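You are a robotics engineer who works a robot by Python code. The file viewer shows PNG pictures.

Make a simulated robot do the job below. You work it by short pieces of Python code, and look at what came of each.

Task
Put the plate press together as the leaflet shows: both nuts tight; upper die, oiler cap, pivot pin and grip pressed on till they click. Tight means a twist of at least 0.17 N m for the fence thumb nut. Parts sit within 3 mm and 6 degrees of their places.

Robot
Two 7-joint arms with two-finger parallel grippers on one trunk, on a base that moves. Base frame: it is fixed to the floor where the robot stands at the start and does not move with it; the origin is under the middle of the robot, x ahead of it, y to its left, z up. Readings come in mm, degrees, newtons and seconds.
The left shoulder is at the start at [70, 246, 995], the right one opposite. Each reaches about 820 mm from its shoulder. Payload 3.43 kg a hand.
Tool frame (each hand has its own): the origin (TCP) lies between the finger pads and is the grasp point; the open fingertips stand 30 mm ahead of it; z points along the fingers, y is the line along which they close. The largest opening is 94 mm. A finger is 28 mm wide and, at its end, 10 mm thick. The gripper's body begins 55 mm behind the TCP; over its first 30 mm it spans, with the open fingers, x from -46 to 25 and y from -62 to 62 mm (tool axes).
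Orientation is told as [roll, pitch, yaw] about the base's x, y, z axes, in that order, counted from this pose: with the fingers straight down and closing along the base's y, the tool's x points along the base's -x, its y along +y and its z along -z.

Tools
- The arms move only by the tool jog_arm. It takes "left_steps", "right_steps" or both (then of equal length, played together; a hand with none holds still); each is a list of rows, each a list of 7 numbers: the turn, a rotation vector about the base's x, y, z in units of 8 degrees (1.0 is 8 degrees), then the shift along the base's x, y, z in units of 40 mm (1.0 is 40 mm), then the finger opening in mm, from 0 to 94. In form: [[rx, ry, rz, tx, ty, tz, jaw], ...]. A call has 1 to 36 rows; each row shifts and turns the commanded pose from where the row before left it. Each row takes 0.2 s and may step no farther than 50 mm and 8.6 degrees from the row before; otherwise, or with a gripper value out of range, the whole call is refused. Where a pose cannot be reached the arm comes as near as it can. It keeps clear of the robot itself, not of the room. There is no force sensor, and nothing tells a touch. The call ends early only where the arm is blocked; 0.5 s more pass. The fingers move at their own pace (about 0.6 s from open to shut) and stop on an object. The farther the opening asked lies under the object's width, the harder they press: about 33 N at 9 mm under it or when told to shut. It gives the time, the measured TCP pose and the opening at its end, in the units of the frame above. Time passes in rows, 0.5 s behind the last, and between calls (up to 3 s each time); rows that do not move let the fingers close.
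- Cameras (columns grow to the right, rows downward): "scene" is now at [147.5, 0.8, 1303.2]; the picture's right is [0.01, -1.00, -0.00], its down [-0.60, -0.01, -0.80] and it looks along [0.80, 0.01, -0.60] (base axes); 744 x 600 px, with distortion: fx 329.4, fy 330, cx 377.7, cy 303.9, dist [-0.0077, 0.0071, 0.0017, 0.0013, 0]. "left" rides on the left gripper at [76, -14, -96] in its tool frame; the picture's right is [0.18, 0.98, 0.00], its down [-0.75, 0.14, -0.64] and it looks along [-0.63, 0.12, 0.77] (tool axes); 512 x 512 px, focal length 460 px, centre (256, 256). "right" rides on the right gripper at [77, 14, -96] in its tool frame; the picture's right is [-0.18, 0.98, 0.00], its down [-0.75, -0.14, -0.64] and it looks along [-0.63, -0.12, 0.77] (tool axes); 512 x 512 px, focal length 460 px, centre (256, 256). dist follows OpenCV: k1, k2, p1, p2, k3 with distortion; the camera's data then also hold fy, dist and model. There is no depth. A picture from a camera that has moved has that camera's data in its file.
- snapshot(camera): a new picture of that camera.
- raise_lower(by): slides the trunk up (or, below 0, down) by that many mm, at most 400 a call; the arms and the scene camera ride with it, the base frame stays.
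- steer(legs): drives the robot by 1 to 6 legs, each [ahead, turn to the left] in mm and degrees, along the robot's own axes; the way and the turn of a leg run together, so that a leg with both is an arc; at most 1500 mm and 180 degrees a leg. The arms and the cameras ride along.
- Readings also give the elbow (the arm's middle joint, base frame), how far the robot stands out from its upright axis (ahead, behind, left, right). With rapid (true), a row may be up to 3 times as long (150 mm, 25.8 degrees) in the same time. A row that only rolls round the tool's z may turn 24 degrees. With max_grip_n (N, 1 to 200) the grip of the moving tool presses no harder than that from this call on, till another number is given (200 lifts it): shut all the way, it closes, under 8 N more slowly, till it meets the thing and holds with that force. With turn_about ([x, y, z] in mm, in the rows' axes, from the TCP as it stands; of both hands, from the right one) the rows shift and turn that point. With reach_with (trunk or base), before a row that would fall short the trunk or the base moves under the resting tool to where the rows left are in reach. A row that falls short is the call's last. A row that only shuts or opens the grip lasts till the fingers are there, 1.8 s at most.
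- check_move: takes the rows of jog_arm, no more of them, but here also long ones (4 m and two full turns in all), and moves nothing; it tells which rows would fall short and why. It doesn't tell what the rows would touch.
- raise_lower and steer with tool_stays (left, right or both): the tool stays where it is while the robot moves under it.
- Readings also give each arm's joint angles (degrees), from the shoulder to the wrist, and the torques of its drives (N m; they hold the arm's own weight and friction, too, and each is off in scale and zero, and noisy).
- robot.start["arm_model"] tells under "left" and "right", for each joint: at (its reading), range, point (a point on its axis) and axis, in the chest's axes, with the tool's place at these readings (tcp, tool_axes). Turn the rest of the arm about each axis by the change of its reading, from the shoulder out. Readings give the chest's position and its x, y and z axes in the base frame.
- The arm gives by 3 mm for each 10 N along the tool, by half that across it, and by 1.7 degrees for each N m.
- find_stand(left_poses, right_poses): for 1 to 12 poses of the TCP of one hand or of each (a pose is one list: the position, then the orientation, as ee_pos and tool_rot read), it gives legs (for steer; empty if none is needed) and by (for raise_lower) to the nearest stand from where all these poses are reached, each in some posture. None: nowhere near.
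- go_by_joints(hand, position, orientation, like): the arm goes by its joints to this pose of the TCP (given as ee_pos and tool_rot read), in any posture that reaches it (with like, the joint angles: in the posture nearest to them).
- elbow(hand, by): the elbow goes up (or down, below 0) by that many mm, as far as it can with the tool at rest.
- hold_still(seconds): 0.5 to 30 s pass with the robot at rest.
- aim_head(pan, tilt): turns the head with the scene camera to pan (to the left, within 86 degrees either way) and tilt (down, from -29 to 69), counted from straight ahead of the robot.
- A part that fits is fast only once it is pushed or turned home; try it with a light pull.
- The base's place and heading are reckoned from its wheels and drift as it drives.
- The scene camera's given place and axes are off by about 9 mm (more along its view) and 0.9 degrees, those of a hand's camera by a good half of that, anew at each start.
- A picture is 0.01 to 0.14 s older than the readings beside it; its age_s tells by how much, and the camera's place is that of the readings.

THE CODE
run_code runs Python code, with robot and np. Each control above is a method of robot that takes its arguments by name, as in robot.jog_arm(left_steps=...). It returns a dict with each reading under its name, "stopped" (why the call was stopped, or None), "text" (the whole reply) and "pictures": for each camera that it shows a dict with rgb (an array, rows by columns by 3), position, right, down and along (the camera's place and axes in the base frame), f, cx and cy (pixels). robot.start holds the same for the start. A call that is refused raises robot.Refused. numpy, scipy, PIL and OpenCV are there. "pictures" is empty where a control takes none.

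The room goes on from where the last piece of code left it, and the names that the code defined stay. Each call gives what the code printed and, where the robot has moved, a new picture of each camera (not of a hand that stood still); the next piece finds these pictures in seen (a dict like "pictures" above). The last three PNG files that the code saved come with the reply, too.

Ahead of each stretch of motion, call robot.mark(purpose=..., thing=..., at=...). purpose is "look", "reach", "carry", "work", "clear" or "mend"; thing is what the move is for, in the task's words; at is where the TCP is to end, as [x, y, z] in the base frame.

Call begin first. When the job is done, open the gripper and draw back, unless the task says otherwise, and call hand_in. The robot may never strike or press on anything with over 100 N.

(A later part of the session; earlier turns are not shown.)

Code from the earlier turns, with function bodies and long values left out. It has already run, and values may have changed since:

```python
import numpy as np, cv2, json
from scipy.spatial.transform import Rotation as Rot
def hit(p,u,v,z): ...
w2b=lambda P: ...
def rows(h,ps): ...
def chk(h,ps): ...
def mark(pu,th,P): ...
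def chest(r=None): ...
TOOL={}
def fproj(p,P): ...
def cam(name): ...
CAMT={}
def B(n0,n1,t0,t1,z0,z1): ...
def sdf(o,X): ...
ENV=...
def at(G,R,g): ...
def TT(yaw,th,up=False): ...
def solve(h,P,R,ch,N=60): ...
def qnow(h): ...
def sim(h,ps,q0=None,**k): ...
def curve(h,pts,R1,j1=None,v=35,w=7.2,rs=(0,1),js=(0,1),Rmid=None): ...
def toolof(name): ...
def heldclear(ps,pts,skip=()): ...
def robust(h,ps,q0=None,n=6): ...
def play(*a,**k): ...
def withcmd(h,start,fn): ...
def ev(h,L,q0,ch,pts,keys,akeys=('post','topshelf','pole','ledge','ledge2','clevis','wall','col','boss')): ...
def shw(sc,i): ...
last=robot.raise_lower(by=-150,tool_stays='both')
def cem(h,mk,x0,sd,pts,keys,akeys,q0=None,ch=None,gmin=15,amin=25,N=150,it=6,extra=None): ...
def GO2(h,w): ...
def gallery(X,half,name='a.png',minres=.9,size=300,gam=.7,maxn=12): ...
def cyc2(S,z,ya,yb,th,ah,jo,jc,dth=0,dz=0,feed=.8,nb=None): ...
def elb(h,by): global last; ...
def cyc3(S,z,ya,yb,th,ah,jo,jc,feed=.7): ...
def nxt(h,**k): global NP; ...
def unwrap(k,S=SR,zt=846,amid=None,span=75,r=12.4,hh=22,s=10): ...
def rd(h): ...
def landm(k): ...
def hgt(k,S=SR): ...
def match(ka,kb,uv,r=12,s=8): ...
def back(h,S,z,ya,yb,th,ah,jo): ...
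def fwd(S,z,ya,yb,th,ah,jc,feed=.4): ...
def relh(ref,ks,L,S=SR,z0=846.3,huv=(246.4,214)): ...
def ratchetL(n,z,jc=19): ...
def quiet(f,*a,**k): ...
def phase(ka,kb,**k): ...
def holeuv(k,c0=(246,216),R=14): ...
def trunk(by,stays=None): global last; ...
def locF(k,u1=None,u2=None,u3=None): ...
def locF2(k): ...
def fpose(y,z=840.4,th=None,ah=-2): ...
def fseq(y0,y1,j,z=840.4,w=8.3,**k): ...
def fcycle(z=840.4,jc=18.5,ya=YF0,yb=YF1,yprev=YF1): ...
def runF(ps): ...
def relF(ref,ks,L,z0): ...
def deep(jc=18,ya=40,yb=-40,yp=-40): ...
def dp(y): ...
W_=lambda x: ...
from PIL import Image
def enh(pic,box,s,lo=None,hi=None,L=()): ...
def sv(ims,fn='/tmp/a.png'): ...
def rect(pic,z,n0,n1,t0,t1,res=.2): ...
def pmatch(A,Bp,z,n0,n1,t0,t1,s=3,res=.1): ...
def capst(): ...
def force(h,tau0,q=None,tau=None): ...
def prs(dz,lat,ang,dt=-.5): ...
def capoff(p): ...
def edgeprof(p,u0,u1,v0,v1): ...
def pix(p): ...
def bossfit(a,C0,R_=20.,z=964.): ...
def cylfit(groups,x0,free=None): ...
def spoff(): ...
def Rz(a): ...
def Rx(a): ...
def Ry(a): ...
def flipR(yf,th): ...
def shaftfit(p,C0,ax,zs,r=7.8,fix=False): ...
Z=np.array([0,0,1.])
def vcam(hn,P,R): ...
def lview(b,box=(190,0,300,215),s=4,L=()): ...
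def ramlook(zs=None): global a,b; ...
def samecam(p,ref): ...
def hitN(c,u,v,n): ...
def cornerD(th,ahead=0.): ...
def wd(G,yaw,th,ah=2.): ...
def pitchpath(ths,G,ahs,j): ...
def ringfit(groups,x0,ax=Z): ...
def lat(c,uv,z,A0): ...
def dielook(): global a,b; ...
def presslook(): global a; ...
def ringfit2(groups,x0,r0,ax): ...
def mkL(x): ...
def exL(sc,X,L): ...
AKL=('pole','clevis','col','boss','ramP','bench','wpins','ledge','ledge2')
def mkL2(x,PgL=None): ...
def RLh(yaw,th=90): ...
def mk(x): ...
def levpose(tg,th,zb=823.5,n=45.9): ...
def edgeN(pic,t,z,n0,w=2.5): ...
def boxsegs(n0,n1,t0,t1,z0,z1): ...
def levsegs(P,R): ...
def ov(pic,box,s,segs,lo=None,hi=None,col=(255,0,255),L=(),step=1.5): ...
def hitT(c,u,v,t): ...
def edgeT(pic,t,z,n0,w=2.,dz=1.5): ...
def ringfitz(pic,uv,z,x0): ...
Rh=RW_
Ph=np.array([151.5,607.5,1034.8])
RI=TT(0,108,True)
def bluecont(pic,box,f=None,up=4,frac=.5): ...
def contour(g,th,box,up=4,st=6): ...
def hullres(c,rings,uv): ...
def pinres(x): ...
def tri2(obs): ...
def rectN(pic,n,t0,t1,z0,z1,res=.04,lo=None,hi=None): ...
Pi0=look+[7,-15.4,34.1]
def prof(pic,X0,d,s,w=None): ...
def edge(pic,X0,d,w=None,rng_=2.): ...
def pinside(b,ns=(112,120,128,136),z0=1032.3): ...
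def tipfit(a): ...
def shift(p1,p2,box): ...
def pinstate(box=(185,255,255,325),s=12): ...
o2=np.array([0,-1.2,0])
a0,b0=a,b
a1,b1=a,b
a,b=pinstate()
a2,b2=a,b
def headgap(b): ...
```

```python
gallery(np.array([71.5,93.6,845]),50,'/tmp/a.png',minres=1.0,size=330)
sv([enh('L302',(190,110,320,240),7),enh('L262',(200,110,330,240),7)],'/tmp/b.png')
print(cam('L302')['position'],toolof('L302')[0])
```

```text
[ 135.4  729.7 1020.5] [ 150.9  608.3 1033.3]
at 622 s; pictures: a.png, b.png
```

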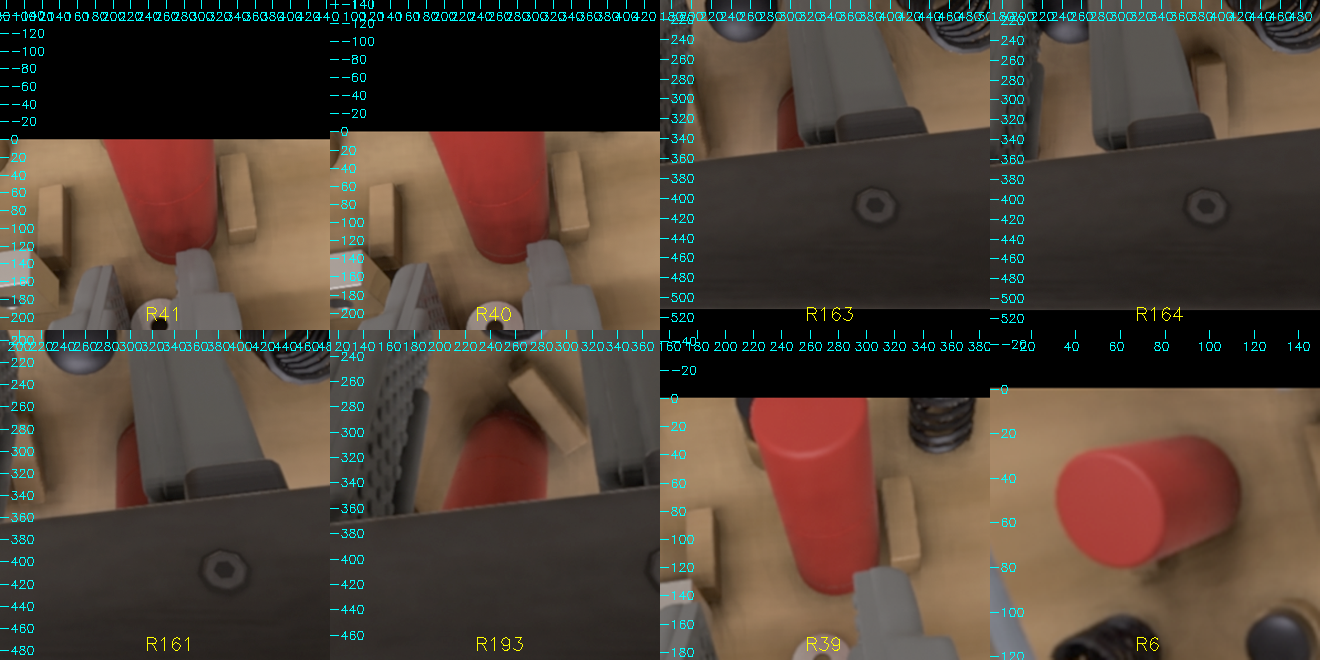

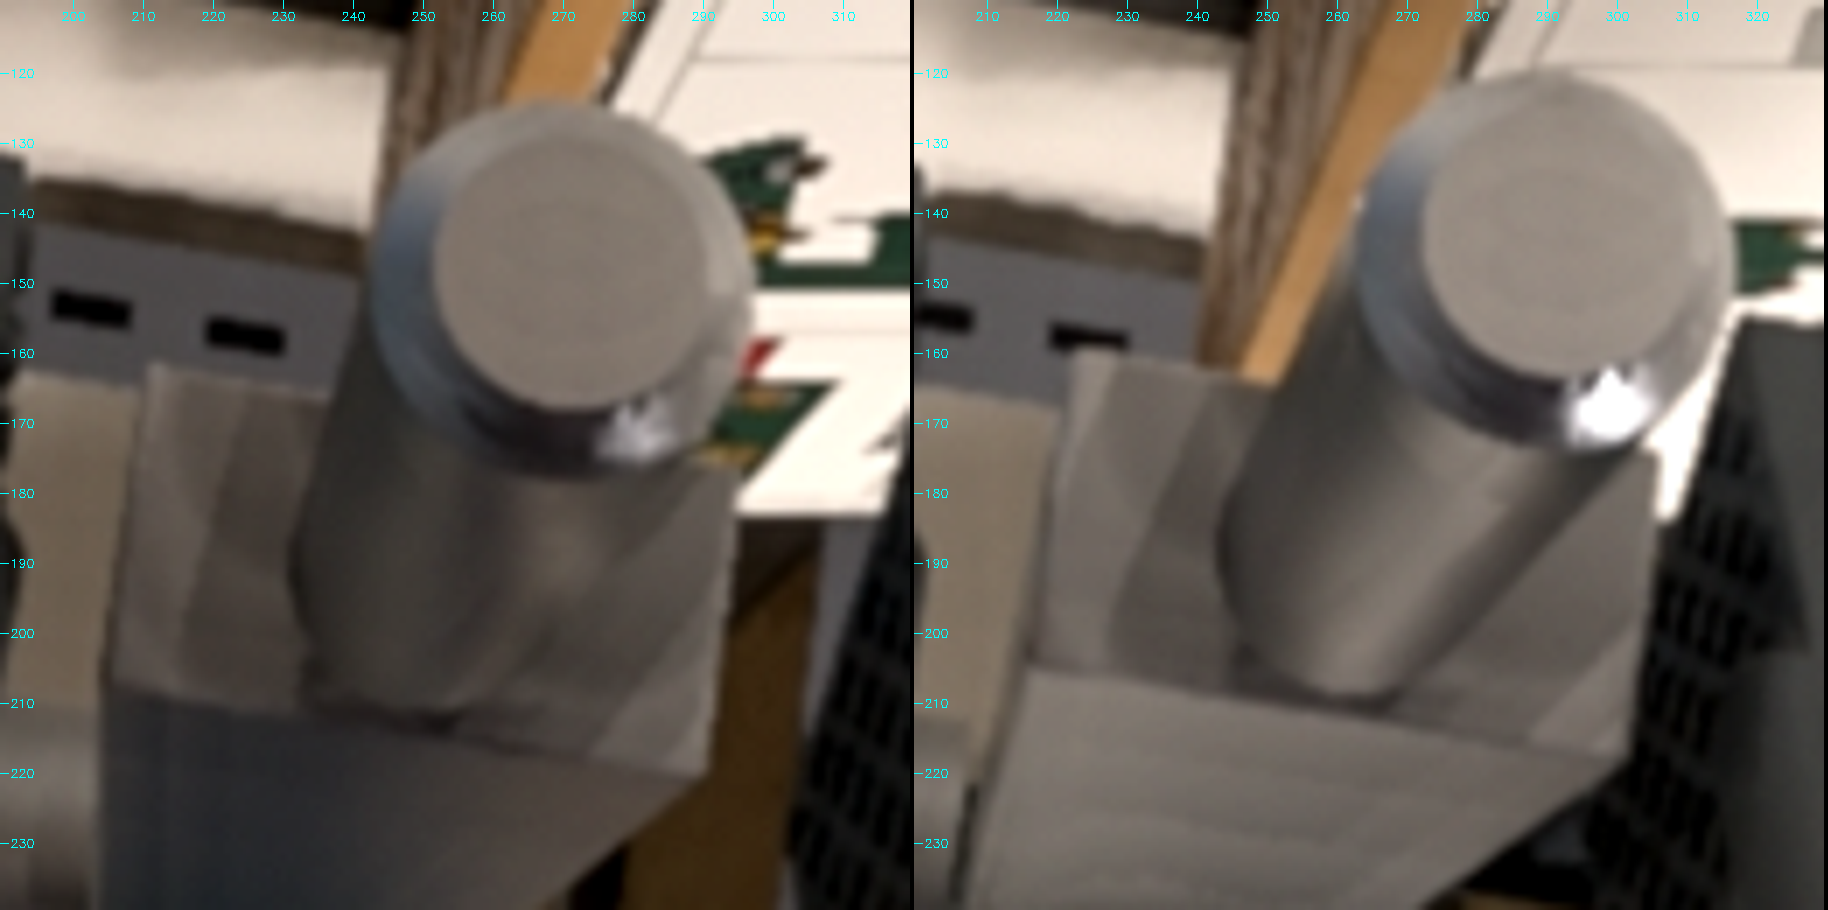

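```python
c=cam('L302');TIP=hitT(c,271,147.5,653.4);SH=np.mean([hitT(c,u,v,617.6) for u,v in((211,161.5),(205.5,208),(290.3,220.3),(295,176.5))],0);print(TIP,SH,hitT(c,214.5,279,436.6))
ENV['leverP']=B(156.8,170,424,618,1019,1044);ENV['tangP']=B(159,170,618,654,1025,1036);ENV['pinP']=B(132.5,147,425.5,447.5,1022,1044)
print({k:v for k,v in ENV.items() if k in('wpeg3','lsup1','grip')})
c=cam('R39');print([hit(c,u,v,821).round(0) for u,v in((313,58),(333,57),(339,110),(318,112))])
# left retreat
RU=TT(-72,40,True);PU=np.array([168,640,1165.])
outL=[(Ph+[-16,16,0],Rh,42),(Ph+[-36,38,4],Rh,50)]
psU=outL+withcmd('left',outL[-1],lambda:curve('left',[(112,645,1075),(135,635,1135),PU],RU,85,rs=(.05,1),js=(.3,1)))
print(len(psU));qU=sim('left',psU);robust('left',psU);print(vcam('left',PU,RU)['position'],vcam('left',PU,RU)['along'])
# right
relP=[(Pi0+o2+[37,0,.5],RI,30),(Pi0+o2+[30,0,.5],RI,32),(Pi0+o2+[8,-4,-2],RI,36)]
q_r=sim('right',relP,skip=('pinP',))
GC=np.array([71.5,93.6,861.])
for yaw,th in((0,85),(0,78),(-15,82),(15,82),(-30,80)):
    Rq=TT(yaw,th,True);Pq=at(GC,Rq,[0,0,20]);pre=Pq-Rq[:,2]*38+[0,0,4]
    ps=withcmd('right',relP[-1],lambda:curve('right',[(45,370,1005),(15,220,925),pre],Rq,50,v=38))
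    print(yaw,th,len(ps));q1=sim('right',ps,q0=q_r,qo=qU);q2=sim('right',[(Pq,Rq,50)],q0=q1,qo=qU)
```

```text
[ 161.5  653.4 1029.8] [ 161.7  617.6 1030.7] [ 144.7  436.6 1031.8]
{'grip': ('c', array([ 71.4,  94. ,  16. , 812.2, 882.4])), 'lsup1': ('b', array([ 22., 168., 810.]), array([ 68., 184., 822.])), 'wpeg3': ('c', array([ 80. ,  72. ,   6. , 809.7, 820. ]))}
[array([ 92.,  75., 821.]), array([ 91.,  65., 821.]), array([ 62.,  66., 821.]), array([ 63.,  75., 821.])]
19
 arm [(70, 'pole', 10), (121, 'tpins', 0), (132, 'leaf2', 18)] grip [(5.2, 'leverP*', 0), (11.2, 'tangP*', 0), (27.6, 'pole', 6), (83.8, 'ramP*', 0)] arms 97 jmargin 3 end q [167, -9, -8, 124, 85, -60, 79]
   [165, -19, -12, 124, 97, -71, 79] err 0.0 step 9 (70, 'pole')
   [167, -8, -7, 124, 84, -59, 79] err 0.0 step 10 (70, 'pole')
   [157, 53, 24, 124, -30, -39, 156] err 9.0 step 54 (70, 'pole')
   [167, -8, -7, 124, 84, -59, 79] err 0.0 step 10 (70, 'pole')
   [167, -8, -7, 124, 84, -59, 79] err 0.0 step 10 (70, 'pole')
   [167, -8, -7, 124, 84, -59, 79] err 0.0 step 10 (70, 'pole')
[ 178.4  648.5 1287.3] [-0.1 -0.  -1. ]
 arm [(113, 'post', 2), (131, 'topshelf', 0), (135, 'bench', 0)] grip [(6.0, 'clevis*', 0), (16.8, 'leverP*', 0), (25.7, 'ramP*', 0), (33.9, 'springP*', 0)] arms 89 jmargin 24 end q [54, 36, 66, 120, -108, 119, 67]
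0 85 12
 arm [(88, 'post', 2), (95, 'topshelf', 2), (144, 'bench', 11)] grip [(11.6, 'grip*', 9), (40.6, 'pinP*', 0), (43.2, 'lsup1*', 10), (46.2, 'wpeg3*', 11)] arms 192 jmargin 17 end q [71, 76, 33, 103, -105, 86, 135]
 arm [(98, 'post', 0), (107, 'bench', 0), (109, 'topshelf', 0)] grip [(8.6, 'grip*', 0), (23.9, 'bench', 0), (26.2, 'wpeg3*', 0), (28.6, 'tray', 0)] arms 363 jmargin 35 end q [72, 70, 34, 99, -100, 85, 137]
0 78 12
 arm [(87, 'post', 2), (93, 'topshelf', 2), (156, 'bench', 11)] grip [(11.0, 'grip*', 9), (40.7, 'pinP*', 0), (47.2, 'lsup1*', 10), (49.6, 'wpeg3*', 11)] arms 192 jmargin 16 end q [77, 84, 33, 109, -100, 69, 138]
 arm [(105, 'post', 0), (119, 'bench', 0), (121, 'topshelf', 0)] grip [(8.7, 'grip*', 0), (25.2, 'wpeg3*', 0), (34.6, 'bench', 0), (36.6, 'tray', 0)] arms 363 jmargin 33 end q [76, 75, 34, 104, -94, 71, 139]
-15 82 11
 arm [(92, 'post', 2), (101, 'topshelf', 3), (142, 'bench', 10)] grip [(16.4, 'grip*', 9), (41.1, 'pinP*', 0), (41.5, 'lsup1*', 10), (51.6, 'wpeg3*', 10)] arms 194 jmargin 17 end q [65, 74, 41, 112, -89, 94, 119]
 arm [(106, 'bench', 0), (106, 'post', 0), (112, 'topshelf', 0)] grip [(8.7, 'grip*', 0), (25.3, 'tray', 0), (25.9, 'wpeg3*', 0), (27.0, 'bench', 0)] arms 363 jmargin 38 end q [67, 69, 43, 106, -83, 90, 122]
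15 82 12
 arm [(82, 'post', 11), (88, 'topshelf', 2), (142, 'bench', 11)] grip [(3.8, 'grip*', 9), (41.9, 'pinP*', 0), (43.8, 'wpeg3*', 11), (46.7, 'lsup1*', 9)] arms 193 jmargin 16 end q [82, 79, 25, 96, -122, 75, 155]
 arm [(62, 'post', 0), (103, 'topshelf', 0), (106, 'bench', 0)] grip [(8.6, 'grip*', 0), (25.3, 'tray', 0), (25.7, 'wpeg3*', 0), (27.0, 'bench', 0)] arms 363 jmargin 18 end q [80, 71, 28, 93, -115, 75, 154]
-30 80 11
 arm [(98, 'post', 2), (110, 'topshelf', 3), (126, 'bench', 10)] grip [(19.1, 'grip*', 10), (39.6, 'pinP*', 0), (39.8, 'lsup1*', 10), (46.4, 'bench', 10)] arms 193 jmargin 17 end q [58, 68, 52, 115, -78, 108, 104]
 arm [(94, 'bench', 0), (98, 'lsup1', 0), (101, 'tray', 0)] grip [(8.7, 'grip*', 0), (18.8, 'tray', 0), (22.5, 'lsup1', 0), (26.8, 'peg2W*', 0)] arms 363 jmargin 35 end q [60, 66, 53, 109, -72, 102, 109]
at 622 s; pictures: none, as the robot has not moved
```

```python
def seen_ok(P,R,X):
    c=vcam('left',P,R);uv=fproj(c,X);return uv
GT=np.array([[163,618,1030],[163,654,1030],[163,690,1030.]])
best=[]
for yaw in(-30,-45,-60):
  for th in(40,50,60):
    for ro in(0,-20,-40):
      for zz in (1150,):
        R=TT(yaw,th,True)@Rz(ro);c0=vcam('left',np.zeros(3),R)
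        d=c0['along']-.12*c0['down'];d/=np.linalg.norm(d)
        if d[2]>-.6: continue
        s_=(zz+c0['position'][2]-1030)/-d[2];Pc_=np.array([163,650,1030.])-d*s_;P=Pc_-c0['position']
        ps=outL+withcmd('left',outL[-1],lambda:curve('left',[(112,645,1075),.5*(np.array([112,645,1075.])+P)+[0,0,20],P],R,85,rs=(.05,1),js=(.3,1)))
        sc=ev('left',[ps],qnow('left'),chest(),GO2('left',85),('pole','ledge','ledge2','leaf','leaf2'),AKL)
        best.append((yaw,th,ro,P.round(0).tolist(),d.round(2).tolist(),shw(sc,0)))
for b_ in best: print(b_)
```

```text
(-30, 40, 0, [147.0, 673.0, 1150.0], [0.06, -0.15, -0.99], {'err': 61, 'mg': 4, 'step': 24, 'arm': 79, 'grip': 49, 'n': 17, 'body': 0, 'q': [161, -17, -10, 140, 133, -50, 62]})
(-30, 40, -20, [151.0, 694.0, 1150.0], [0.01, -0.33, -0.94], {'err': 53, 'mg': 4, 'step': 24, 'arm': 83, 'grip': 46, 'n': 15, 'body': 0, 'q': [162, -15, -13, 140, 130, -50, 82]})
(-30, 40, -40, [149.0, 719.0, 1150.0], [0.02, -0.5, -0.86], {'err': 67, 'mg': 8, 'step': 24, 'arm': 64, 'grip': 26, 'n': 13, 'body': 0, 'q': [157, -11, -20, 136, 124, -55, 103]})
(-30, 50, 0, [128.0, 685.0, 1150.0], [0.21, -0.23, -0.95], {'err': 62, 'mg': 4, 'step': 24, 'arm': 79, 'grip': 52, 'n': 17, 'body': 0, 'q': [160, -17, -15, 140, 136, -61, 63]})
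(-30, 50, -20, [132.0, 708.0, 1150.0], [0.15, -0.41, -0.9], {'err': 51, 'mg': 3, 'step': 24, 'arm': 83, 'grip': 39, 'n': 14, 'body': 0, 'q': [160, -19, -20, 141, 133, -65, 85]})
(-30, 50, -40, [130.0, 736.0, 1150.0], [0.15, -0.57, -0.8], {'err': 61, 'mg': 8, 'step': 24, 'arm': 65, 'grip': 22, 'n': 12, 'body': 0, 'q': [158, -15, -27, 136, 123, -67, 110]})
(-30, 60, 0, [106.0, 699.0, 1150.0], [0.34, -0.31, -0.88], {'err': 77, 'mg': 4, 'step': 22, 'arm': 79, 'grip': 52, 'n': 16, 'body': 0, 'q': [157, -15, -21, 140, 140, -74, 62]})
(-30, 60, -20, [111.0, 725.0, 1150.0], [0.28, -0.49, -0.83], {'err': 66, 'mg': 3, 'step': 21, 'arm': 85, 'grip': 35, 'n': 14, 'body': 0, 'q': [157, -13, -26, 141, 136, -77, 82]})
(-30, 60, -40, [108.0, 758.0, 1150.0], [0.27, -0.64, -0.72], {'err': 71, 'mg': 8, 'step': 24, 'arm': 76, 'grip': 29, 'n': 12, 'body': 0, 'q': [158, -10, -35, 136, 123, -78, 108]})
(-45, 40, 0, [153.0, 677.0, 1150.0], [0.02, -0.16, -0.99], {'err': 25, 'mg': 3, 'step': 24, 'arm': 85, 'grip': 41, 'n': 18, 'body': 0, 'q': [165, -20, -14, 134, 110, -57, 77]})
(-45, 40, -20, [163.0, 696.0, 1150.0], [-0.07, -0.32, -0.94], {'err': 23, 'mg': 0, 'step': 24, 'arm': 81, 'grip': 37, 'n': 15, 'body': 0, 'q': [167, -23, -16, 135, 108, -59, 100]})
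(-45, 40, -40, [168.0, 720.0, 1150.0], [-0.11, -0.49, -0.86], {'err': 39, 'mg': 2, 'step': 24, 'arm': 65, 'grip': 17, 'n': 13, 'body': 0, 'q': [168, -19, -19, 135, 103, -57, 118]})
(-45, 50, 0, [138.0, 693.0, 1150.0], [0.14, -0.28, -0.95], {'err': 28, 'mg': 4, 'step': 24, 'arm': 77, 'grip': 45, 'n': 17, 'body': 0, 'q': [163, -19, -20, 139, 124, -70, 66]})
(-45, 50, -20, [148.0, 714.0, 1150.0], [0.04, -0.44, -0.9], {'err': 27, 'mg': 2, 'step': 18, 'arm': 82, 'grip': 28, 'n': 15, 'body': 0, 'q': [166, -21, -22, 140, 120, -69, 89]})
(-45, 50, -40, [153.0, 741.0, 1150.0], [-0.0, -0.59, -0.8], {'err': 25, 'mg': 3, 'step': 24, 'arm': 87, 'grip': 1, 'n': 13, 'body': 0, 'q': [167, -14, -25, 141, 116, -66, 104]})
(-45, 60, 0, [121.0, 712.0, 1150.0], [0.25, -0.39, -0.88], {'err': 38, 'mg': 5, 'step': 16, 'arm': 81, 'grip': 42, 'n': 17, 'body': 0, 'q': [161, -12, -25, 139, 125, -78, 62]})
(-45, 60, -20, [132.0, 735.0, 1150.0], [0.15, -0.54, -0.83], {'err': 30, 'mg': 4, 'step': 17, 'arm': 87, 'grip': 19, 'n': 14, 'body': 0, 'q': [164, -5, -27, 140, 120, -73, 76]})
(-45, 60, -40, [138.0, 769.0, 1150.0], [0.09, -0.69, -0.72], {'err': 42, 'mg': 7, 'step': 18, 'arm': 80, 'grip': -5, 'n': 12, 'body': 0, 'q': [163, 2, -33, 136, 112, -73, 96]})
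(-60, 40, 0, [161.0, 678.0, 1150.0], [-0.02, -0.16, -0.99], {'err': 5, 'mg': 3, 'step': 12, 'arm': 85, 'grip': 33, 'n': 19, 'body': 0, 'q': [167, -18, -15, 131, 99, -63, 76]})
(-60, 40, -20, [175.0, 694.0, 1150.0], [-0.15, -0.29, -0.94], {'err': 14, 'mg': 3, 'step': 15, 'arm': 79, 'grip': 29, 'n': 16, 'body': 0, 'q': [166, -7, -14, 128, 88, -55, 95]})
(-60, 40, -40, [186.0, 716.0, 1150.0], [-0.23, -0.45, -0.86], {'err': 15, 'mg': 3, 'step': 14, 'arm': 83, 'grip': 14, 'n': 14, 'body': 0, 'q': [165, -3, -17, 126, 84, -55, 116]})
(-60, 50, 0, [150.0, 698.0, 1150.0], [0.06, -0.31, -0.95], {'err': 6, 'mg': 3, 'step': 12, 'arm': 87, 'grip': 35, 'n': 18, 'body': 0, 'q': [167, -7, -19, 136, 105, -64, 62]})
(-60, 50, -20, [165.0, 715.0, 1150.0], [-0.07, -0.43, -0.9], {'err': 14, 'mg': 3, 'step': 13, 'arm': 81, 'grip': 16, 'n': 16, 'body': 0, 'q': [167, 1, -19, 132, 96, -59, 82]})
(-60, 50, -40, [177.0, 741.0, 1150.0], [-0.16, -0.57, -0.8], {'err': 13, 'mg': 3, 'step': 15, 'arm': 88, 'grip': -6, 'n': 13, 'body': 0, 'q': [165, 6, -22, 128, 90, -59, 103]})
(-60, 60, 0, [138.0, 721.0, 1150.0], [0.14, -0.44, -0.88], {'err': 10, 'mg': 3, 'step': 10, 'arm': 88, 'grip': 25, 'n': 17, 'body': 0, 'q': [167, 5, -24, 139, 106, -69, 51]})
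(-60, 60, -20, [155.0, 741.0, 1150.0], [0.0, -0.56, -0.83], {'err': 13, 'mg': 3, 'step': 13, 'arm': 88, 'grip': -2, 'n': 15, 'body': 0, 'q': [166, 11, -26, 134, 99, -66, 72]})
(-60, 60, -40, [169.0, 772.0, 1150.0], [-0.09, -0.69, -0.72], {'err': 12, 'mg': 3, 'step': 14, 'arm': 95, 'grip': -7, 'n': 13, 'body': 0, 'q': [166, 16, -29, 129, 92, -65, 95]})
at 622 s; pictures: none, as the robot has not moved
```

```python
ENV['rzone']=B(-60,175,630,790,960,1095)
def mkU(x):
    P=x[:3];R=Rot.from_rotvec(np.radians(x[3:6])).as_matrix()@Rh;M=x[6:9]
    return outL+withcmd('left',outL[-1],lambda:curve('left',[(112,645,1070),M,P],R,90,rs=(.05,1),js=(.2,1)))
GP=GO2('left',90)
def extraU(sc,X,L):
    J=np.zeros(len(X))
    for i,ps in enumerate(L):
        P,R,_=ps[-1];o,Rc_=CAMT['left'];M=R@Rc_;C=P+R@o;Y=(GT-C)@M
        u=256+460*Y[:,0]/np.maximum(Y[:,2],1);v=256+460*Y[:,1]/np.maximum(Y[:,2],1)
        J[i]+=.1*(np.maximum(0,np.abs(u-256)-115).max()+np.maximum(0,np.abs(v-175)-150).max())
        d=GT[1]-C;D=np.linalg.norm(d);J[i]+=.05*max(0,D-270)+40*max(0,abs(d[1])/D-.45)
        J[i]+=max(0,40-sdf(ENV['rzone'],GP@R.T+P).min())*.5+max(0,30-sdf(ENV['leverP'],GP@R.T+P).min())*.5
    return J+np.maximum(0,10-sc['mg'])
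x0=np.r_[[200,610,1165],np.degrees(Rot.from_matrix(TT(-72,45,True)@Rz(-15)@Rh.T).as_rotvec()),[150,620,1130]];print(x0)
psU=cem('left',mkU,x0,[25,30,15,15,15,15,15,15,15],GP,('pole','ledge','ledge2','leaf','leaf2'),AKL,gmin=25,amin=35,N=120,it=8,extra=extraU)
qU=sim('left',psU,skip=('rzone',));robust('left',psU);cU=vcam('left',*psU[-1][:2]);print(psU[-1][0],psU[-1][1].round(2),cU['position'],fproj(cU,GT).round(0))
```

```text
[ 200.   610.  1165.    71.7  -41.6  -51.6  150.   620.  1130. ]
29.7 [173.5, 643.3, 1174.6, 62.8, -47.4, -70.7, 135.2, 622.3, 1139.7] {'err': 0, 'mg': 5, 'step': 10, 'arm': 44, 'grip': 27, 'n': 18, 'body': 0, 'q': [159, 9, -3, 110, 62, -71, 105]}
 arm [(-84, 'rzone', 0), (44, 'pole', 9), (72, 'leaf2', 17)] grip [(5.2, 'leverP*', 0), (11.2, 'tangP*', 0), (23.0, 'pole', 6), (73.3, 'leaf2*', 17)] arms 97 jmargin 5 end q [159, 9, -3, 110, 62, -71, 105]
   [158, -1, -8, 110, 75, -79, 101] err 0.0 step 9 (-84, 'rzone')
   [159, 20, 4, 110, 46, -64, 112] err 0.0 step 8 (-84, 'rzone')
   [156, -12, -15, 110, 90, -90, 99] err 0.0 step 9 (-84, 'rzone')
   [154, -18, -19, 110, 97, -96, 100] err 0.0 step 9 (-84, 'rzone')
   [155, -14, -17, 110, 93, -92, 100] err 0.0 step 9 (-84, 'rzone')
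   [159, 11, -1, 110, 59, -69, 106] err 0.0 step 9 (-84, 'rzone')
[ 173.5  643.3 1174.6] [[ 0.3 -0.9 -0.1]
 [-0.7 -0.2 -0.7]
 [ 0.6  0.3 -0.7]] [ 219.4  658.8 1287.7] [[181. 202.]
 [159. 261.]
 [137. 323.]]
at 622 s; pictures: none, as the robot has not moved
```

```python
def mkU(x):
    P=x[:3];R=Rot.from_rotvec(np.radians(x[3:6])).as_matrix()@Rh;M=x[6:9]
    return outL+withcmd('left',outL[-1],lambda:curve('left',[x[9:12],M,P],R,90,rs=(np.clip(x[12],0,.5),1),js=(.2,1)))
x0=[178,635,1175,63,-47,-66,135,615,1140,112,635,1075,.15]
psU=cem('left',mkU,x0,[10,12,8,6,6,8,10,12,10,5,8,8,.08],GP,('pole','ledge','ledge2','leaf','leaf2'),AKL,gmin=36,amin=55,N=120,it=8,extra=lambda sc,X,L:extraU(sc,X,L)+np.array([max(0,12-min(sdf(ENV[k],GP@R.T+P).min() for k in('leverP','tangP') for P,R,j in ps[2:8])) for ps in L]))
rz=ENV.pop('rzone')
qU=sim('left',psU);robust('left',psU);cU=vcam('left',*psU[-1][:2]);print(psU[-1][0],psU[-1][1].round(2),cU['position'],fproj(cU,GT).round(0));chk('left',psU)
Rq=TT(-20,82,True);Pq=at(GC,Rq,[0,0,20]);pre=Pq-Rq[:,2]*36+[0,0,3]
psG=withcmd('right',relP[-1],lambda:curve('right',[(45,370,1005),(12,225,922),pre],Rq,52,v=38))
q1=sim('right',psG,q0=q_r,qo=qU);q2=sim('right',[(Pq,Rq,50)],q0=q1,qo=qU)
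GAX=np.array([0,0,-1.])@Rq;GMT=(np.array([71.5,93.6,811.8])-Pq)@Rq;print(GAX,GMT)
def RG(phi,axw=np.array([0,-1,.012])):
    a=axw/np.linalg.norm(axw);y=np.array([np.sin(np.radians(phi)),0,np.cos(np.radians(phi))]);y-=a*(y@a);y/=np.linalg.norm(y)
    Bw=np.array([a,y,np.cross(a,y)]).T;yt=np.array([0,1.,0]);at_=GAX-yt*(GAX@yt);at_/=np.linalg.norm(at_);Bt=np.array([at_,yt,np.cross(at_,yt)]).T;return Bw@Bt.T
GRT=np.array([GMT-GAX*s+15.5*(np.cos(a_)*np.array([0,1,0])+np.sin(a_)*np.cross(GAX,[0,1,0])) for s in(0,34,68) for a_ in np.arange(8)*np.pi/4])
for phi in(0,15,30):
    Rf=RG(phi);Ps=np.array([163,661,1030.5])-Rf@GMT;print(phi,Rf.round(2).tolist(),Ps)
    car=withcmd('right',(Pq,Rq,15),lambda:curve('right',[Pq+[-4,2,25],(25,220,950),(30,480,990),(70,680,1015),Ps+[-15,3,0],Ps],Rf,15,v=40,rs=(.06,.9)))
    print(len(car));q3=sim('right',car,q0=q2,qo=qU,w=31,skip=('grip',));heldclear(car,GRT,skip=('grip','tray'));sim('right',[(Ps-[0,44,0],Rf,15)],q0=q3,qo=qU,w=31,skip=('grip','tangP'))
```

```text
30.2 [185.2, 655.6, 1170.9, 61.4, -43.2, -76.6, 120.7, 635.9, 1151.5, 103.2, 633.6, 1073.2, -0.0] {'err': 0, 'mg': 5, 'step': 8, 'arm': 57, 'grip': 36, 'n': 18, 'body': 0, 'q': [155, 9, -3, 103, 58, -78, 113]}
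 arm [(43, 'leaf2', 17), (57, 'pole', 9), (121, 'tpins', 0)] grip [(5.2, 'leverP*', 0), (11.2, 'tangP*', 0), (31.4, 'pole', 6), (54.6, 'leaf2', 17)] arms 97 jmargin 5 end q [155, 9, -3, 103, 59, -78, 113]
   [154, 3, -6, 103, 66, -82, 111] err 0.0 step 8 (43, 'leaf2')
   [152, -10, -15, 103, 84, -94, 107] err 0.0 step 8 (43, 'leaf2')
   [152, -10, -16, 103, 85, -94, 107] err 0.0 step 8 (43, 'leaf2')
   [155, 20, 4, 103, 44, -73, 120] err 0.0 step 9 (43, 'leaf2')
   [154, 23, 7, 103, 39, -71, 123] err 0.0 step 9 (43, 'leaf2')
   [155, 7, -4, 103, 62, -80, 112] err 0.0 step 8 (43, 'leaf2')
[ 185.2  655.6 1170.9] [[ 0.4 -0.9 -0.2]
 [-0.8 -0.2 -0.6]
 [ 0.6  0.4 -0.8]] [ 241.2  662.5 1280.2] [[192. 165.]
 [172. 225.]
 [151. 287.]]
every row is in reach
 arm [(94, 'post', 2), (105, 'topshelf', 2), (134, 'bench', 10)] grip [(17.4, 'grip*', 9), (38.7, 'lsup1*', 10), (40.5, 'pinP*', 0), (47.2, 'bench', 10)] arms 223 jmargin 17 end q [63, 71, 45, 112, -85, 99, 114]
 arm [(102, 'bench', 0), (106, 'post', 0), (109, 'lsup1', 0)] grip [(8.7, 'grip*', 0), (22.3, 'tray', 0), (23.8, 'lsup1', 0), (26.2, 'wpeg3*', 0)] arms 368 jmargin 37 end q [64, 68, 46, 107, -80, 95, 117]
[-1.  -0.   0.1] [-48.7  -0.   26.8]
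0 [[0.14, 0.0, 0.99], [0.99, 0.01, -0.14], [-0.01, 1.0, 0.0]] [ 143.2  713.  1029.9]
20
 UNREACHED 43.0 [17, 18, 19]
 arm [(90, 'post', 5), (95, 'topshelf', 5), (131, 'bench', 0)] grip [(42.1, 'tangP*', 19), (52.9, 'lsup1', 0), (55.1, 'tray', 0), (62.8, 'wpeg3*', 0)] arms 74 jmargin 7 end q [33, -16, 89, 78, -94, 112, -39]
 held [(9.6, 'tangP', 19), (30.1, 'wpeg3', 0), (40.2, 'peg2W', 0), (43.0, 'leverP', 19)]
 arm [(145, 'tpins', 0), (156, 'tangP', 0), (157, 'pinP', 0)] grip [(33.1, 'leverP*', 0), (99.0, 'base*', 0), (99.0, 'tray*', 0), (107.5, 'pole', 0)] arms 52 jmargin 10 end q [36, -13, 92, 80, -90, 109, -39]
15 [[0.13, 0.26, 0.96], [0.99, 0.01, -0.14], [-0.05, 0.97, -0.25]] [ 143.9  713.  1035. ]
20
 UNREACHED 28.4 [17, 18, 19]
 arm [(85, 'post', 6), (90, 'topshelf', 5), (131, 'bench', 0)] grip [(42.0, 'tangP*', 19), (53.0, 'lsup1', 0), (55.2, 'tray', 0), (62.9, 'wpeg3*', 0)] arms 51 jmargin 6 end q [45, -17, 91, 82, -71, 119, -48]
 held [(9.8, 'tangP', 19), (30.3, 'wpeg3', 0), (40.3, 'peg2W', 0), (42.9, 'leverP', 19)]
 arm [(130, 'pinP', 0), (142, 'clevis', 0), (148, 'ramP', 0)] grip [(33.3, 'leverP*', 0), (99.0, 'base*', 0), (99.0, 'tray*', 0), (99.5, 'pole', 0)] arms 43 jmargin 10 end q [45, -13, 91, 86, -71, 119, -49]
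30 [[0.12, 0.5, 0.86], [0.99, 0.01, -0.15], [-0.08, 0.87, -0.49]] [ 145.8  713.1 1039.8]
20
 UNREACHED 36.5 [17, 18, 19]
 arm [(79, 'post', 6), (82, 'topshelf', 6), (113, 'pinP', 19)] grip [(41.9, 'tangP*', 19), (53.1, 'lsup1', 0), (55.5, 'tray', 0), (63.2, 'wpeg3*', 0)] arms 40 jmargin 5 end q [59, -18, 89, 81, -48, 131, -52]
 held [(9.7, 'tangP', 19), (30.6, 'wpeg3', 0), (40.5, 'peg2W', 0), (42.9, 'leverP', 19)]
 arm [(108, 'pinP', 0), (117, 'clevis', 0), (128, 'leverP', 0)] grip [(33.3, 'leverP*', 0), (84.8, 'pole', 0), (99.0, 'base*', 0), (99.0, 'tray*', 0)] arms 29 jmargin 9 end q [59, -14, 91, 87, -47, 127, -51]
at 622 s; pictures: scene
```

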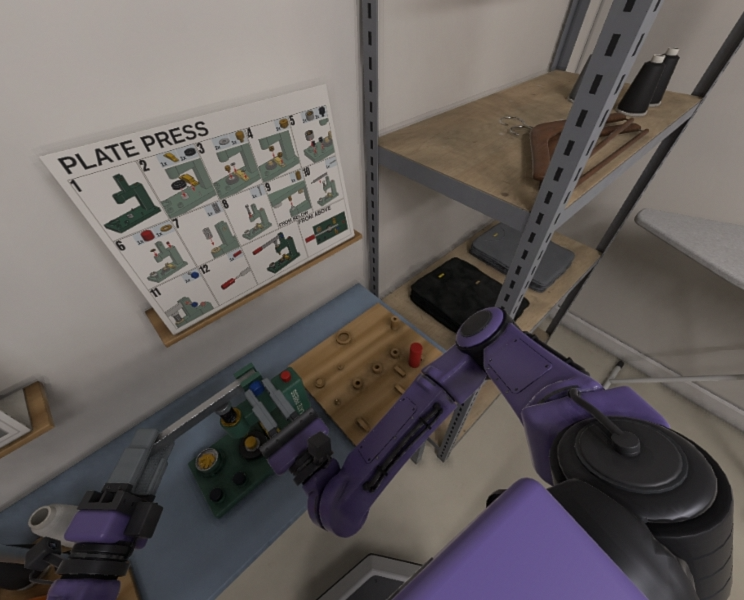

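```python
def RG2(phi,gax,axw=np.array([0,-1,.012])):
    a=axw/np.linalg.norm(axw);y=np.array([np.sin(np.radians(phi)),0,np.cos(np.radians(phi))]);y-=a*(y@a);y/=np.linalg.norm(y)
    Bw=np.array([a,y,np.cross(a,y)]).T;yt=np.array([0,1.,0]);at_=gax-yt*(gax@yt);at_/=np.linalg.norm(at_);Bt=np.array([at_,yt,np.cross(at_,yt)]).T;return Bw@Bt.T
ch=chest();print(ch)
for th in(82,89):
    gax=np.array([0,0,-1.])@TT(0,th,True);gm=np.array([0,0,20.])+gax*48
    for phi in(-30,0,30,60,90):
        Rf=RG2(phi,gax);Ps=np.array([163,659,1030.5])-Rf@gm
        Q,pt,cl=solve('right',Ps,Rf,ch,200);ok=(Q[:,1]<60)&(Q[:,0]<120) if len(Q) else []
        if len(Q) and ok.any():
            Qo=Q[ok];i=Qo[:,1].argmax();print(th,phi,Ps.round(0),len(Qo),Qo[i].round(0))
        else: print(th,phi,'none',len(Q))
print(robot.find_stand(right_poses=[[*map(float,w2b(Ps)),0,0,0]])['text'][:300] if False else '')
```

```text
(array([-317.8,  552.5, 1255.1]), array([[ 1. ,  0.1,  0. ],
       [-0.1,  1. ,  0. ],
       [-0. , -0. ,  1. ]]))
82 -30 none 0
82 0 none 0
82 30 none 0
82 60 none 0
82 90 none 0
89 -30 none 0
89 0 [ 143.  707. 1030.] 116 [ 37. -16.  91.  77. -84. 100. -34.]
89 30 [ 146.  707. 1040.] 143 [ 59. -17.  90.  83. -40. 116. -44.]
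89 60 none 0
89 90 none 0
at 622 s; pictures: none, as the robot has not moved
```

```python
print(last['text'])
th=89;gax=np.array([0,0,-1.])@TT(0,th,True);gm=np.array([0,0,20.])+gax*48
for phi in(0,15):
    Rf=RG2(phi,gax);Ps=np.array([163,659,1030.5])-Rf@gm
    ps=relP+[relP[-1]]*8
    ps=ps+withcmd('right',relP[-1],lambda:curve('right',[(85,500,1000),(105,620,1010),Ps+[-30,0,-5],Ps],Rf,15,v=45,w=8))
    n=max(len(ps),len(psU));print(phi,n)
    sim('right',ps,qo=qU,skip=('pinP',))
    print(robot.check_move(left_steps=rows('left',psU+[psU[-1]]*(n-len(psU))),right_steps=rows('right',ps+[ps[-1]]*(n-len(ps))))['text'])
```

```text
time: 622.2
left_ee_pos: [1198.2, 511.6, 1031.4]
left_tool_rot: [90.1, -0.1, -166.1]
left_grip_width: 38.1
left_joint angles: [104.2, 51.9, 27.0, 129.4, 137.7, -73.2, 72.5]
left_joint torques: [10.31, -0.64, 5.77, 2.28, -0.48, -0.81, 0.02]
left_elbow: [1260.3, 897.5, 1274.1]
right_ee_pos: [1070.8, 389.7, 1032.1]
right_tool_rot: [-179.9, 71.8, -31.3]
right_grip_width: 20.0
right_joint angles: [57.2, 33.6, 66.7, 116.8, -102.7, 117.1, 70.0]
right_joint torques: [7.04, 0.07, 6.98, 4.06, -0.7, -0.35, -0.07]
right_elbow: [734.2, 232.2, 1106.6]
right joints allow a turn about the tool's z of: [100.0, -250.0]
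trunk travel left (down, up): [-835.0, 5.0]
robot x, y, heading: [764.8, 709.2, -39.8]
stands out: [490.0, 272.0, 545.0, 455.0]
chest position: [766.3, 707.8, 1255.1]
chest axes: [[0.7679, -0.6406, -0.0011], [0.6406, 0.7679, -0.0004], [0.0011, -0.0004, 1.0]]
head pan, tilt: [-34.7, 48.9]
0 24
 arm [(113, 'post', 2), (131, 'topshelf', 0), (132, 'bench', 12)] grip [(6.0, 'clevis*', 0), (16.8, 'leverP*', 0), (21.0, 'tangP*', 19), (25.7, 'ramP*', 0)] arms 62 jmargin 7 end q [47, -16, 83, 77, -77, 109, -33]
every row is in reach
15 24
 arm [(113, 'post', 2), (115, 'pinP', 23), (127, 'clevis', 23)] grip [(6.0, 'clevis*', 0), (16.8, 'leverP*', 0), (17.6, 'tangP*', 19), (25.7, 'ramP*', 0)] arms 56 jmargin 6 end q [56, -17, 84, 82, -56, 114, -38]
every row is in reach
at 622 s; pictures: scene
```

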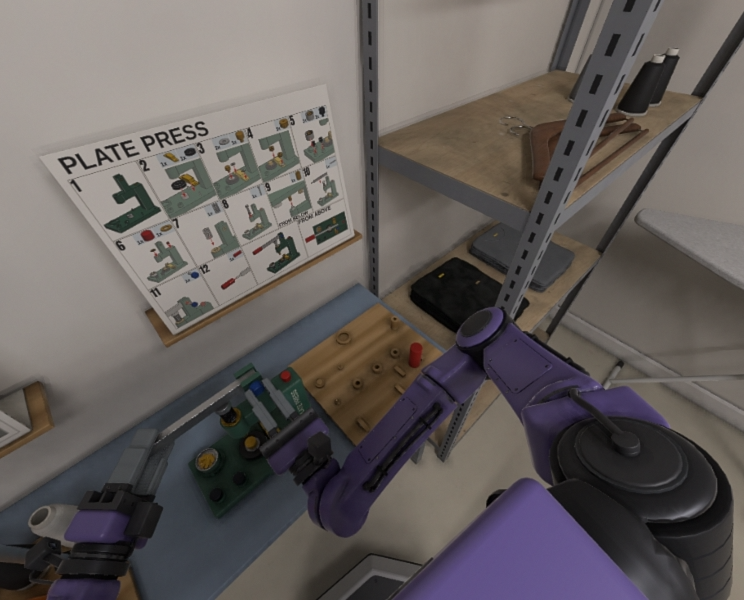

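```python
mark('clear','pivot pin',relP[-1][0])
play(left=[(Ph+[-6,6,0],Rh,42)]+outL+[outL[-1]],right=[(Pi0+o2+[37,0,.5],RI,16)]+relP)
a=nxt('right');b=nxt('left');print(a,b)
sv([enh(a,(170,90,330,260),5),enh(b,(150,80,340,290),5)])
```

```text
["left joints allow a turn about the tool's z of: [280.0, -110.0]", "right joints allow a turn about the tool's z of: [110.0, -250.0]"]
left P [ 116.7  647.3 1036.6] err [ 1.2  1.8 -2.2] rot err [-0.1 -0.   0.1] jaw 49.8 elbow [ -24.1 1002.6 1283.9] q [111.2, 60.0, 15.1, 135.7, 128.9, -73.3, 73.0]
right P [  79.   433.1 1031.4] err [0.8 1.3 4.6] rot err [-0.   0.  -0.1] jaw 35.9 elbow [-112.4  123.2 1101.4] q [54.5, 35.8, 65.7, 120.2, -107.9, 119.5, 66.7]
R307 L308
at 624 s; pictures: scene, right, left, a.png
```

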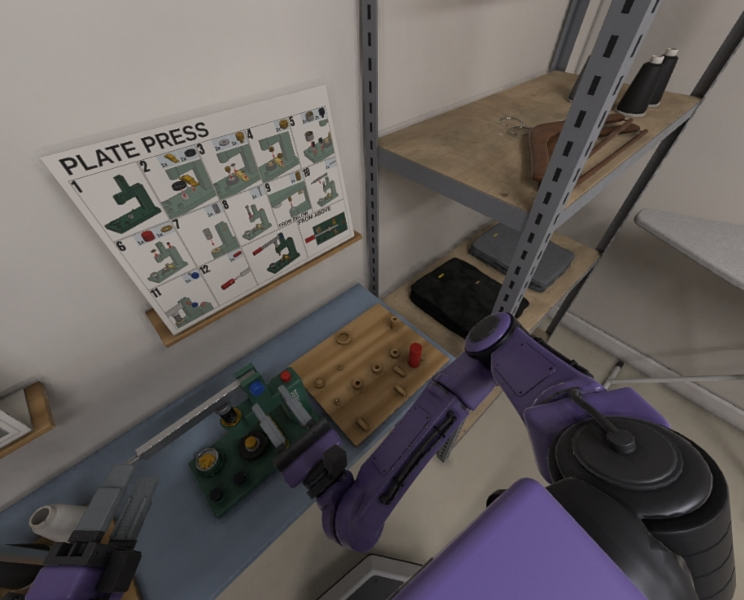

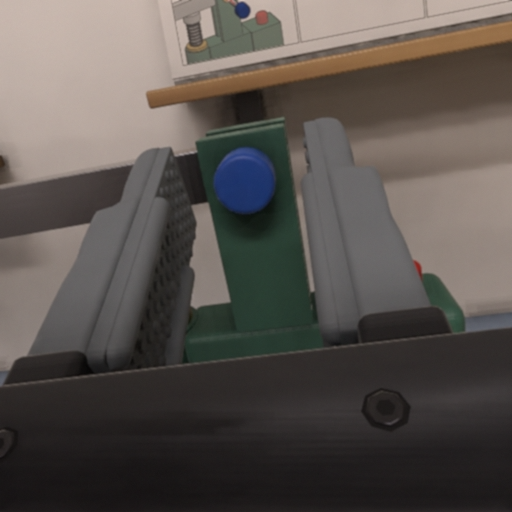

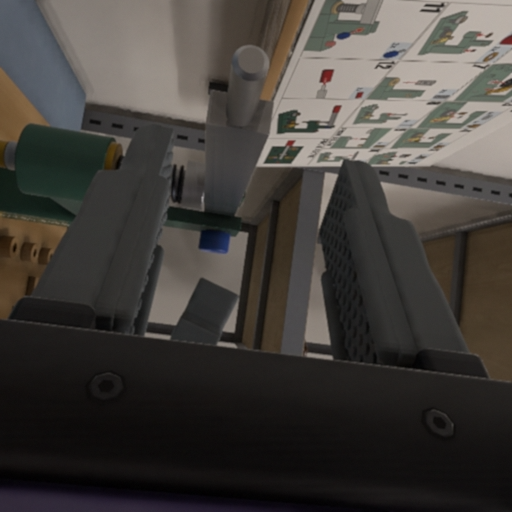

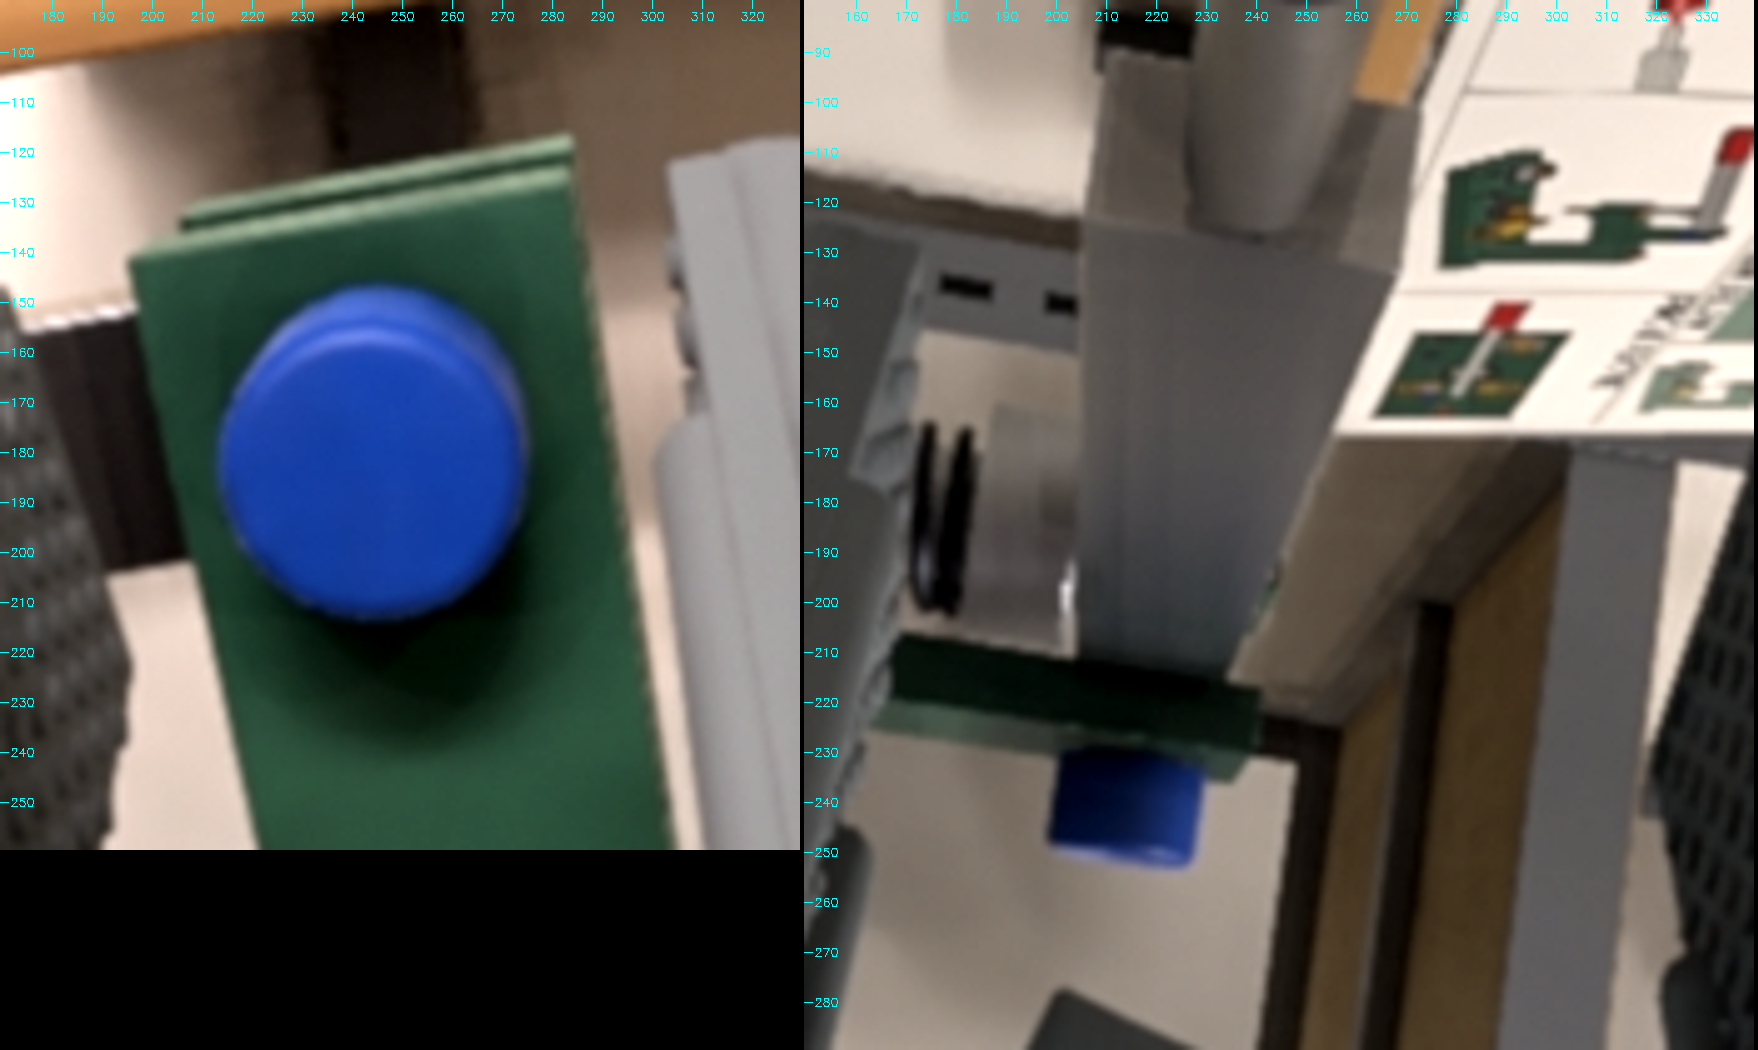

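```python
sv([enh('L308',(200,30,290,140),9)])
S308=[(209.3,90.3),(205.3,124),(268.7,134),(272.7,100.8)];S302=[(211,161.5),(205.5,208),(290.3,220.3),(295,176.5)]
print(np.array([tri2([('L308',*p),('L302',*q)]) for p,q in zip(S308,S302)]))
print(hitT(cam('L308'),214.5,230.5,436.6),hitT(cam('L308'),213.3,251.5,436.6),hitT(cam('L308'),240.3,229.3,454.2))
Rq=TT(-10,89,True);GC=np.array([71.5,93.6,859.5]);Pq=at(GC,Rq,[0,0,20]);pre=Pq-Rq[:,2]*36+[0,0,5]
psG=curve('right',[(45,365,1005),(8,225,922),pre],Rq,52,v=38)
psU2=psU[2:]
q1=sim('right',psG,qo=qU);q2=sim('right',[(Pq,Rq,50)],q0=q1,qo=qU);robust('right',psG)
n=max(len(psG),len(psU2));print(len(psG),len(psU2))
print(robot.check_move(left_steps=rows('left',psU2+[psU2[-1]]*(n-len(psU2))),right_steps=rows('right',psG+[psG[-1]]*(n-len(psG))))['text'])
```

```text
[[ 167.7  617.  1019.9]
 [ 155.9  617.2 1020.2]
 [ 156.1  617.9 1041.5]
 [ 166.8  620.  1041. ]]
[ 146.1  436.6 1032.8] [ 130.9  436.6 1034.1] [ 147.2  454.2 1049.7]
 arm [(91, 'post', 2), (101, 'topshelf', 2), (132, 'bench', 11)] grip [(17.3, 'grip*', 10), (36.1, 'lsup1*', 10), (38.3, 'pinP*', 0), (41.5, 'bench', 11)] arms 221 jmargin 18 end q [63, 68, 39, 103, -99, 102, 122]
 arm [(98, 'bench', 0), (98, 'post', 0), (102, 'topshelf', 0)] grip [(8.7, 'grip*', 0), (15.8, 'bench', 0), (20.1, 'tray', 0), (24.0, 'lsup1', 0)] arms 368 jmargin 46 end q [64, 65, 40, 98, -94, 98, 126]
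   [73, 62, 25, 103, -97, 111, 121] err 0.1 step 6 (86, 'post')
   [76, 57, 19, 103, -96, 116, 120] err 0.1 step 7 (73, 'post')
   [81, 34, -1, 103, -89, 141, 119] err 0.1 step 7 (65, 'post')
   [80, 21, -9, 103, -84, 152, 121] err 0.1 step 12 (66, 'post')
   [67, 66, 33, 103, -98, 105, 122] err 0.1 step 6 (88, 'post')
   [58, 70, 46, 103, -100, 99, 123] err 0.1 step 6 (93, 'post')
12 16
every row is in reach
at 624 s; pictures: scene, a.png
```

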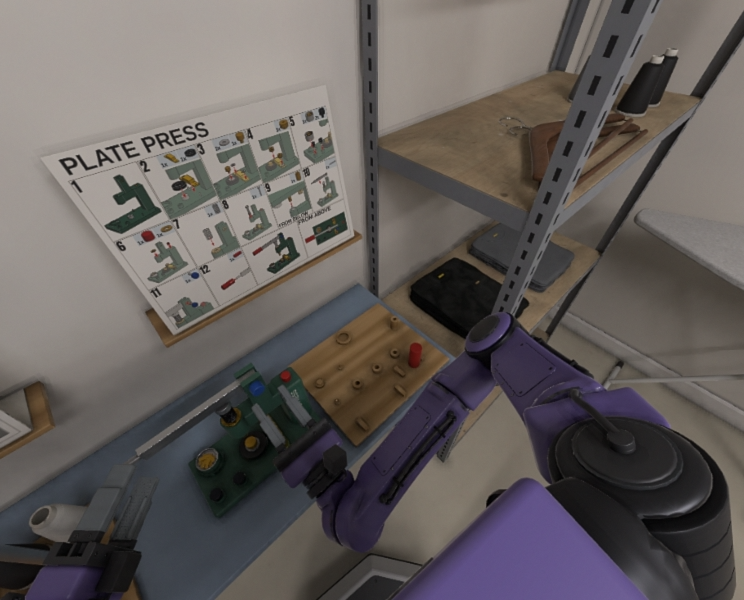

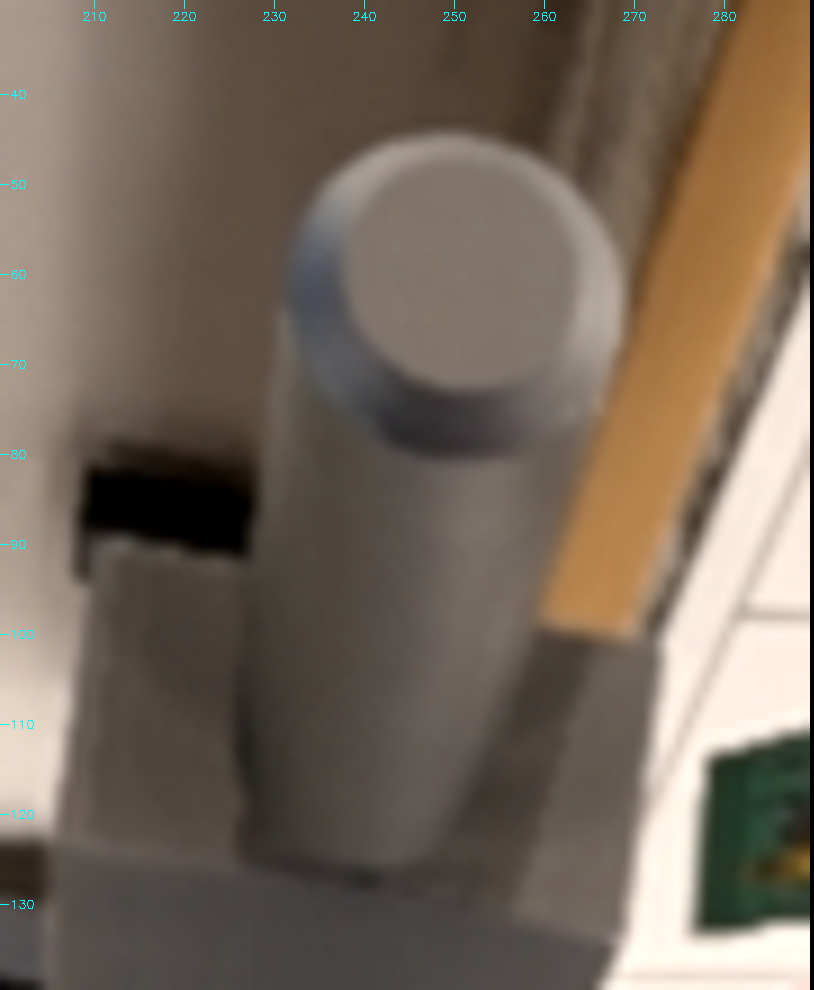

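```python
TIP=tri2([('L308',250.8,59.5),('L302',271,147.5)]);print(TIP)
mark('reach','grip',pre)
play(left=psU2,right=psG)
a=nxt('right');b=nxt('left');print(a,b,toolof(a)[0])
sv([cv2.resize(cam(x)['rgb'].astype(np.uint8),None,fx=1.5,fy=1.5,interpolation=cv2.INTER_CUBIC) for x in (a,b)],'/tmp/b.png')
sv([enh(a,(170,60,350,360),3,L=[((71.5,93.6,880),15.5),((71.5,93.6,811.8),15.5)])])
```

```text
[ 161.7  653.  1030.1]
["left joints allow a turn about the tool's z of: [340.0, -60.0]", "right joints allow a turn about the tool's z of: [50.0, -290.0]"]
left P [ 186.4  655.8 1168.8] err [ 1.2  0.2 -2.1] rot err [-0.1 -0.2 -0.1] jaw 89.8 elbow [ -55.   804.1 1500. ] q [154.2, 8.0, -3.7, 103.0, 60.2, -79.2, 112.0]
right P [ 14.8 104.3 868. ] err [-1.5  1.   2.5] rot err [-0.3  0.1 -0.1] jaw 52.1 elbow [-230.6   19.3 1181.2] q [62.9, 69.7, 39.4, 104.4, -99.5, 101.3, 121.5]
R309 L310 [ 15.5 103.6 866.9]
at 627 s; pictures: scene, right, left, b.png, a.png
```

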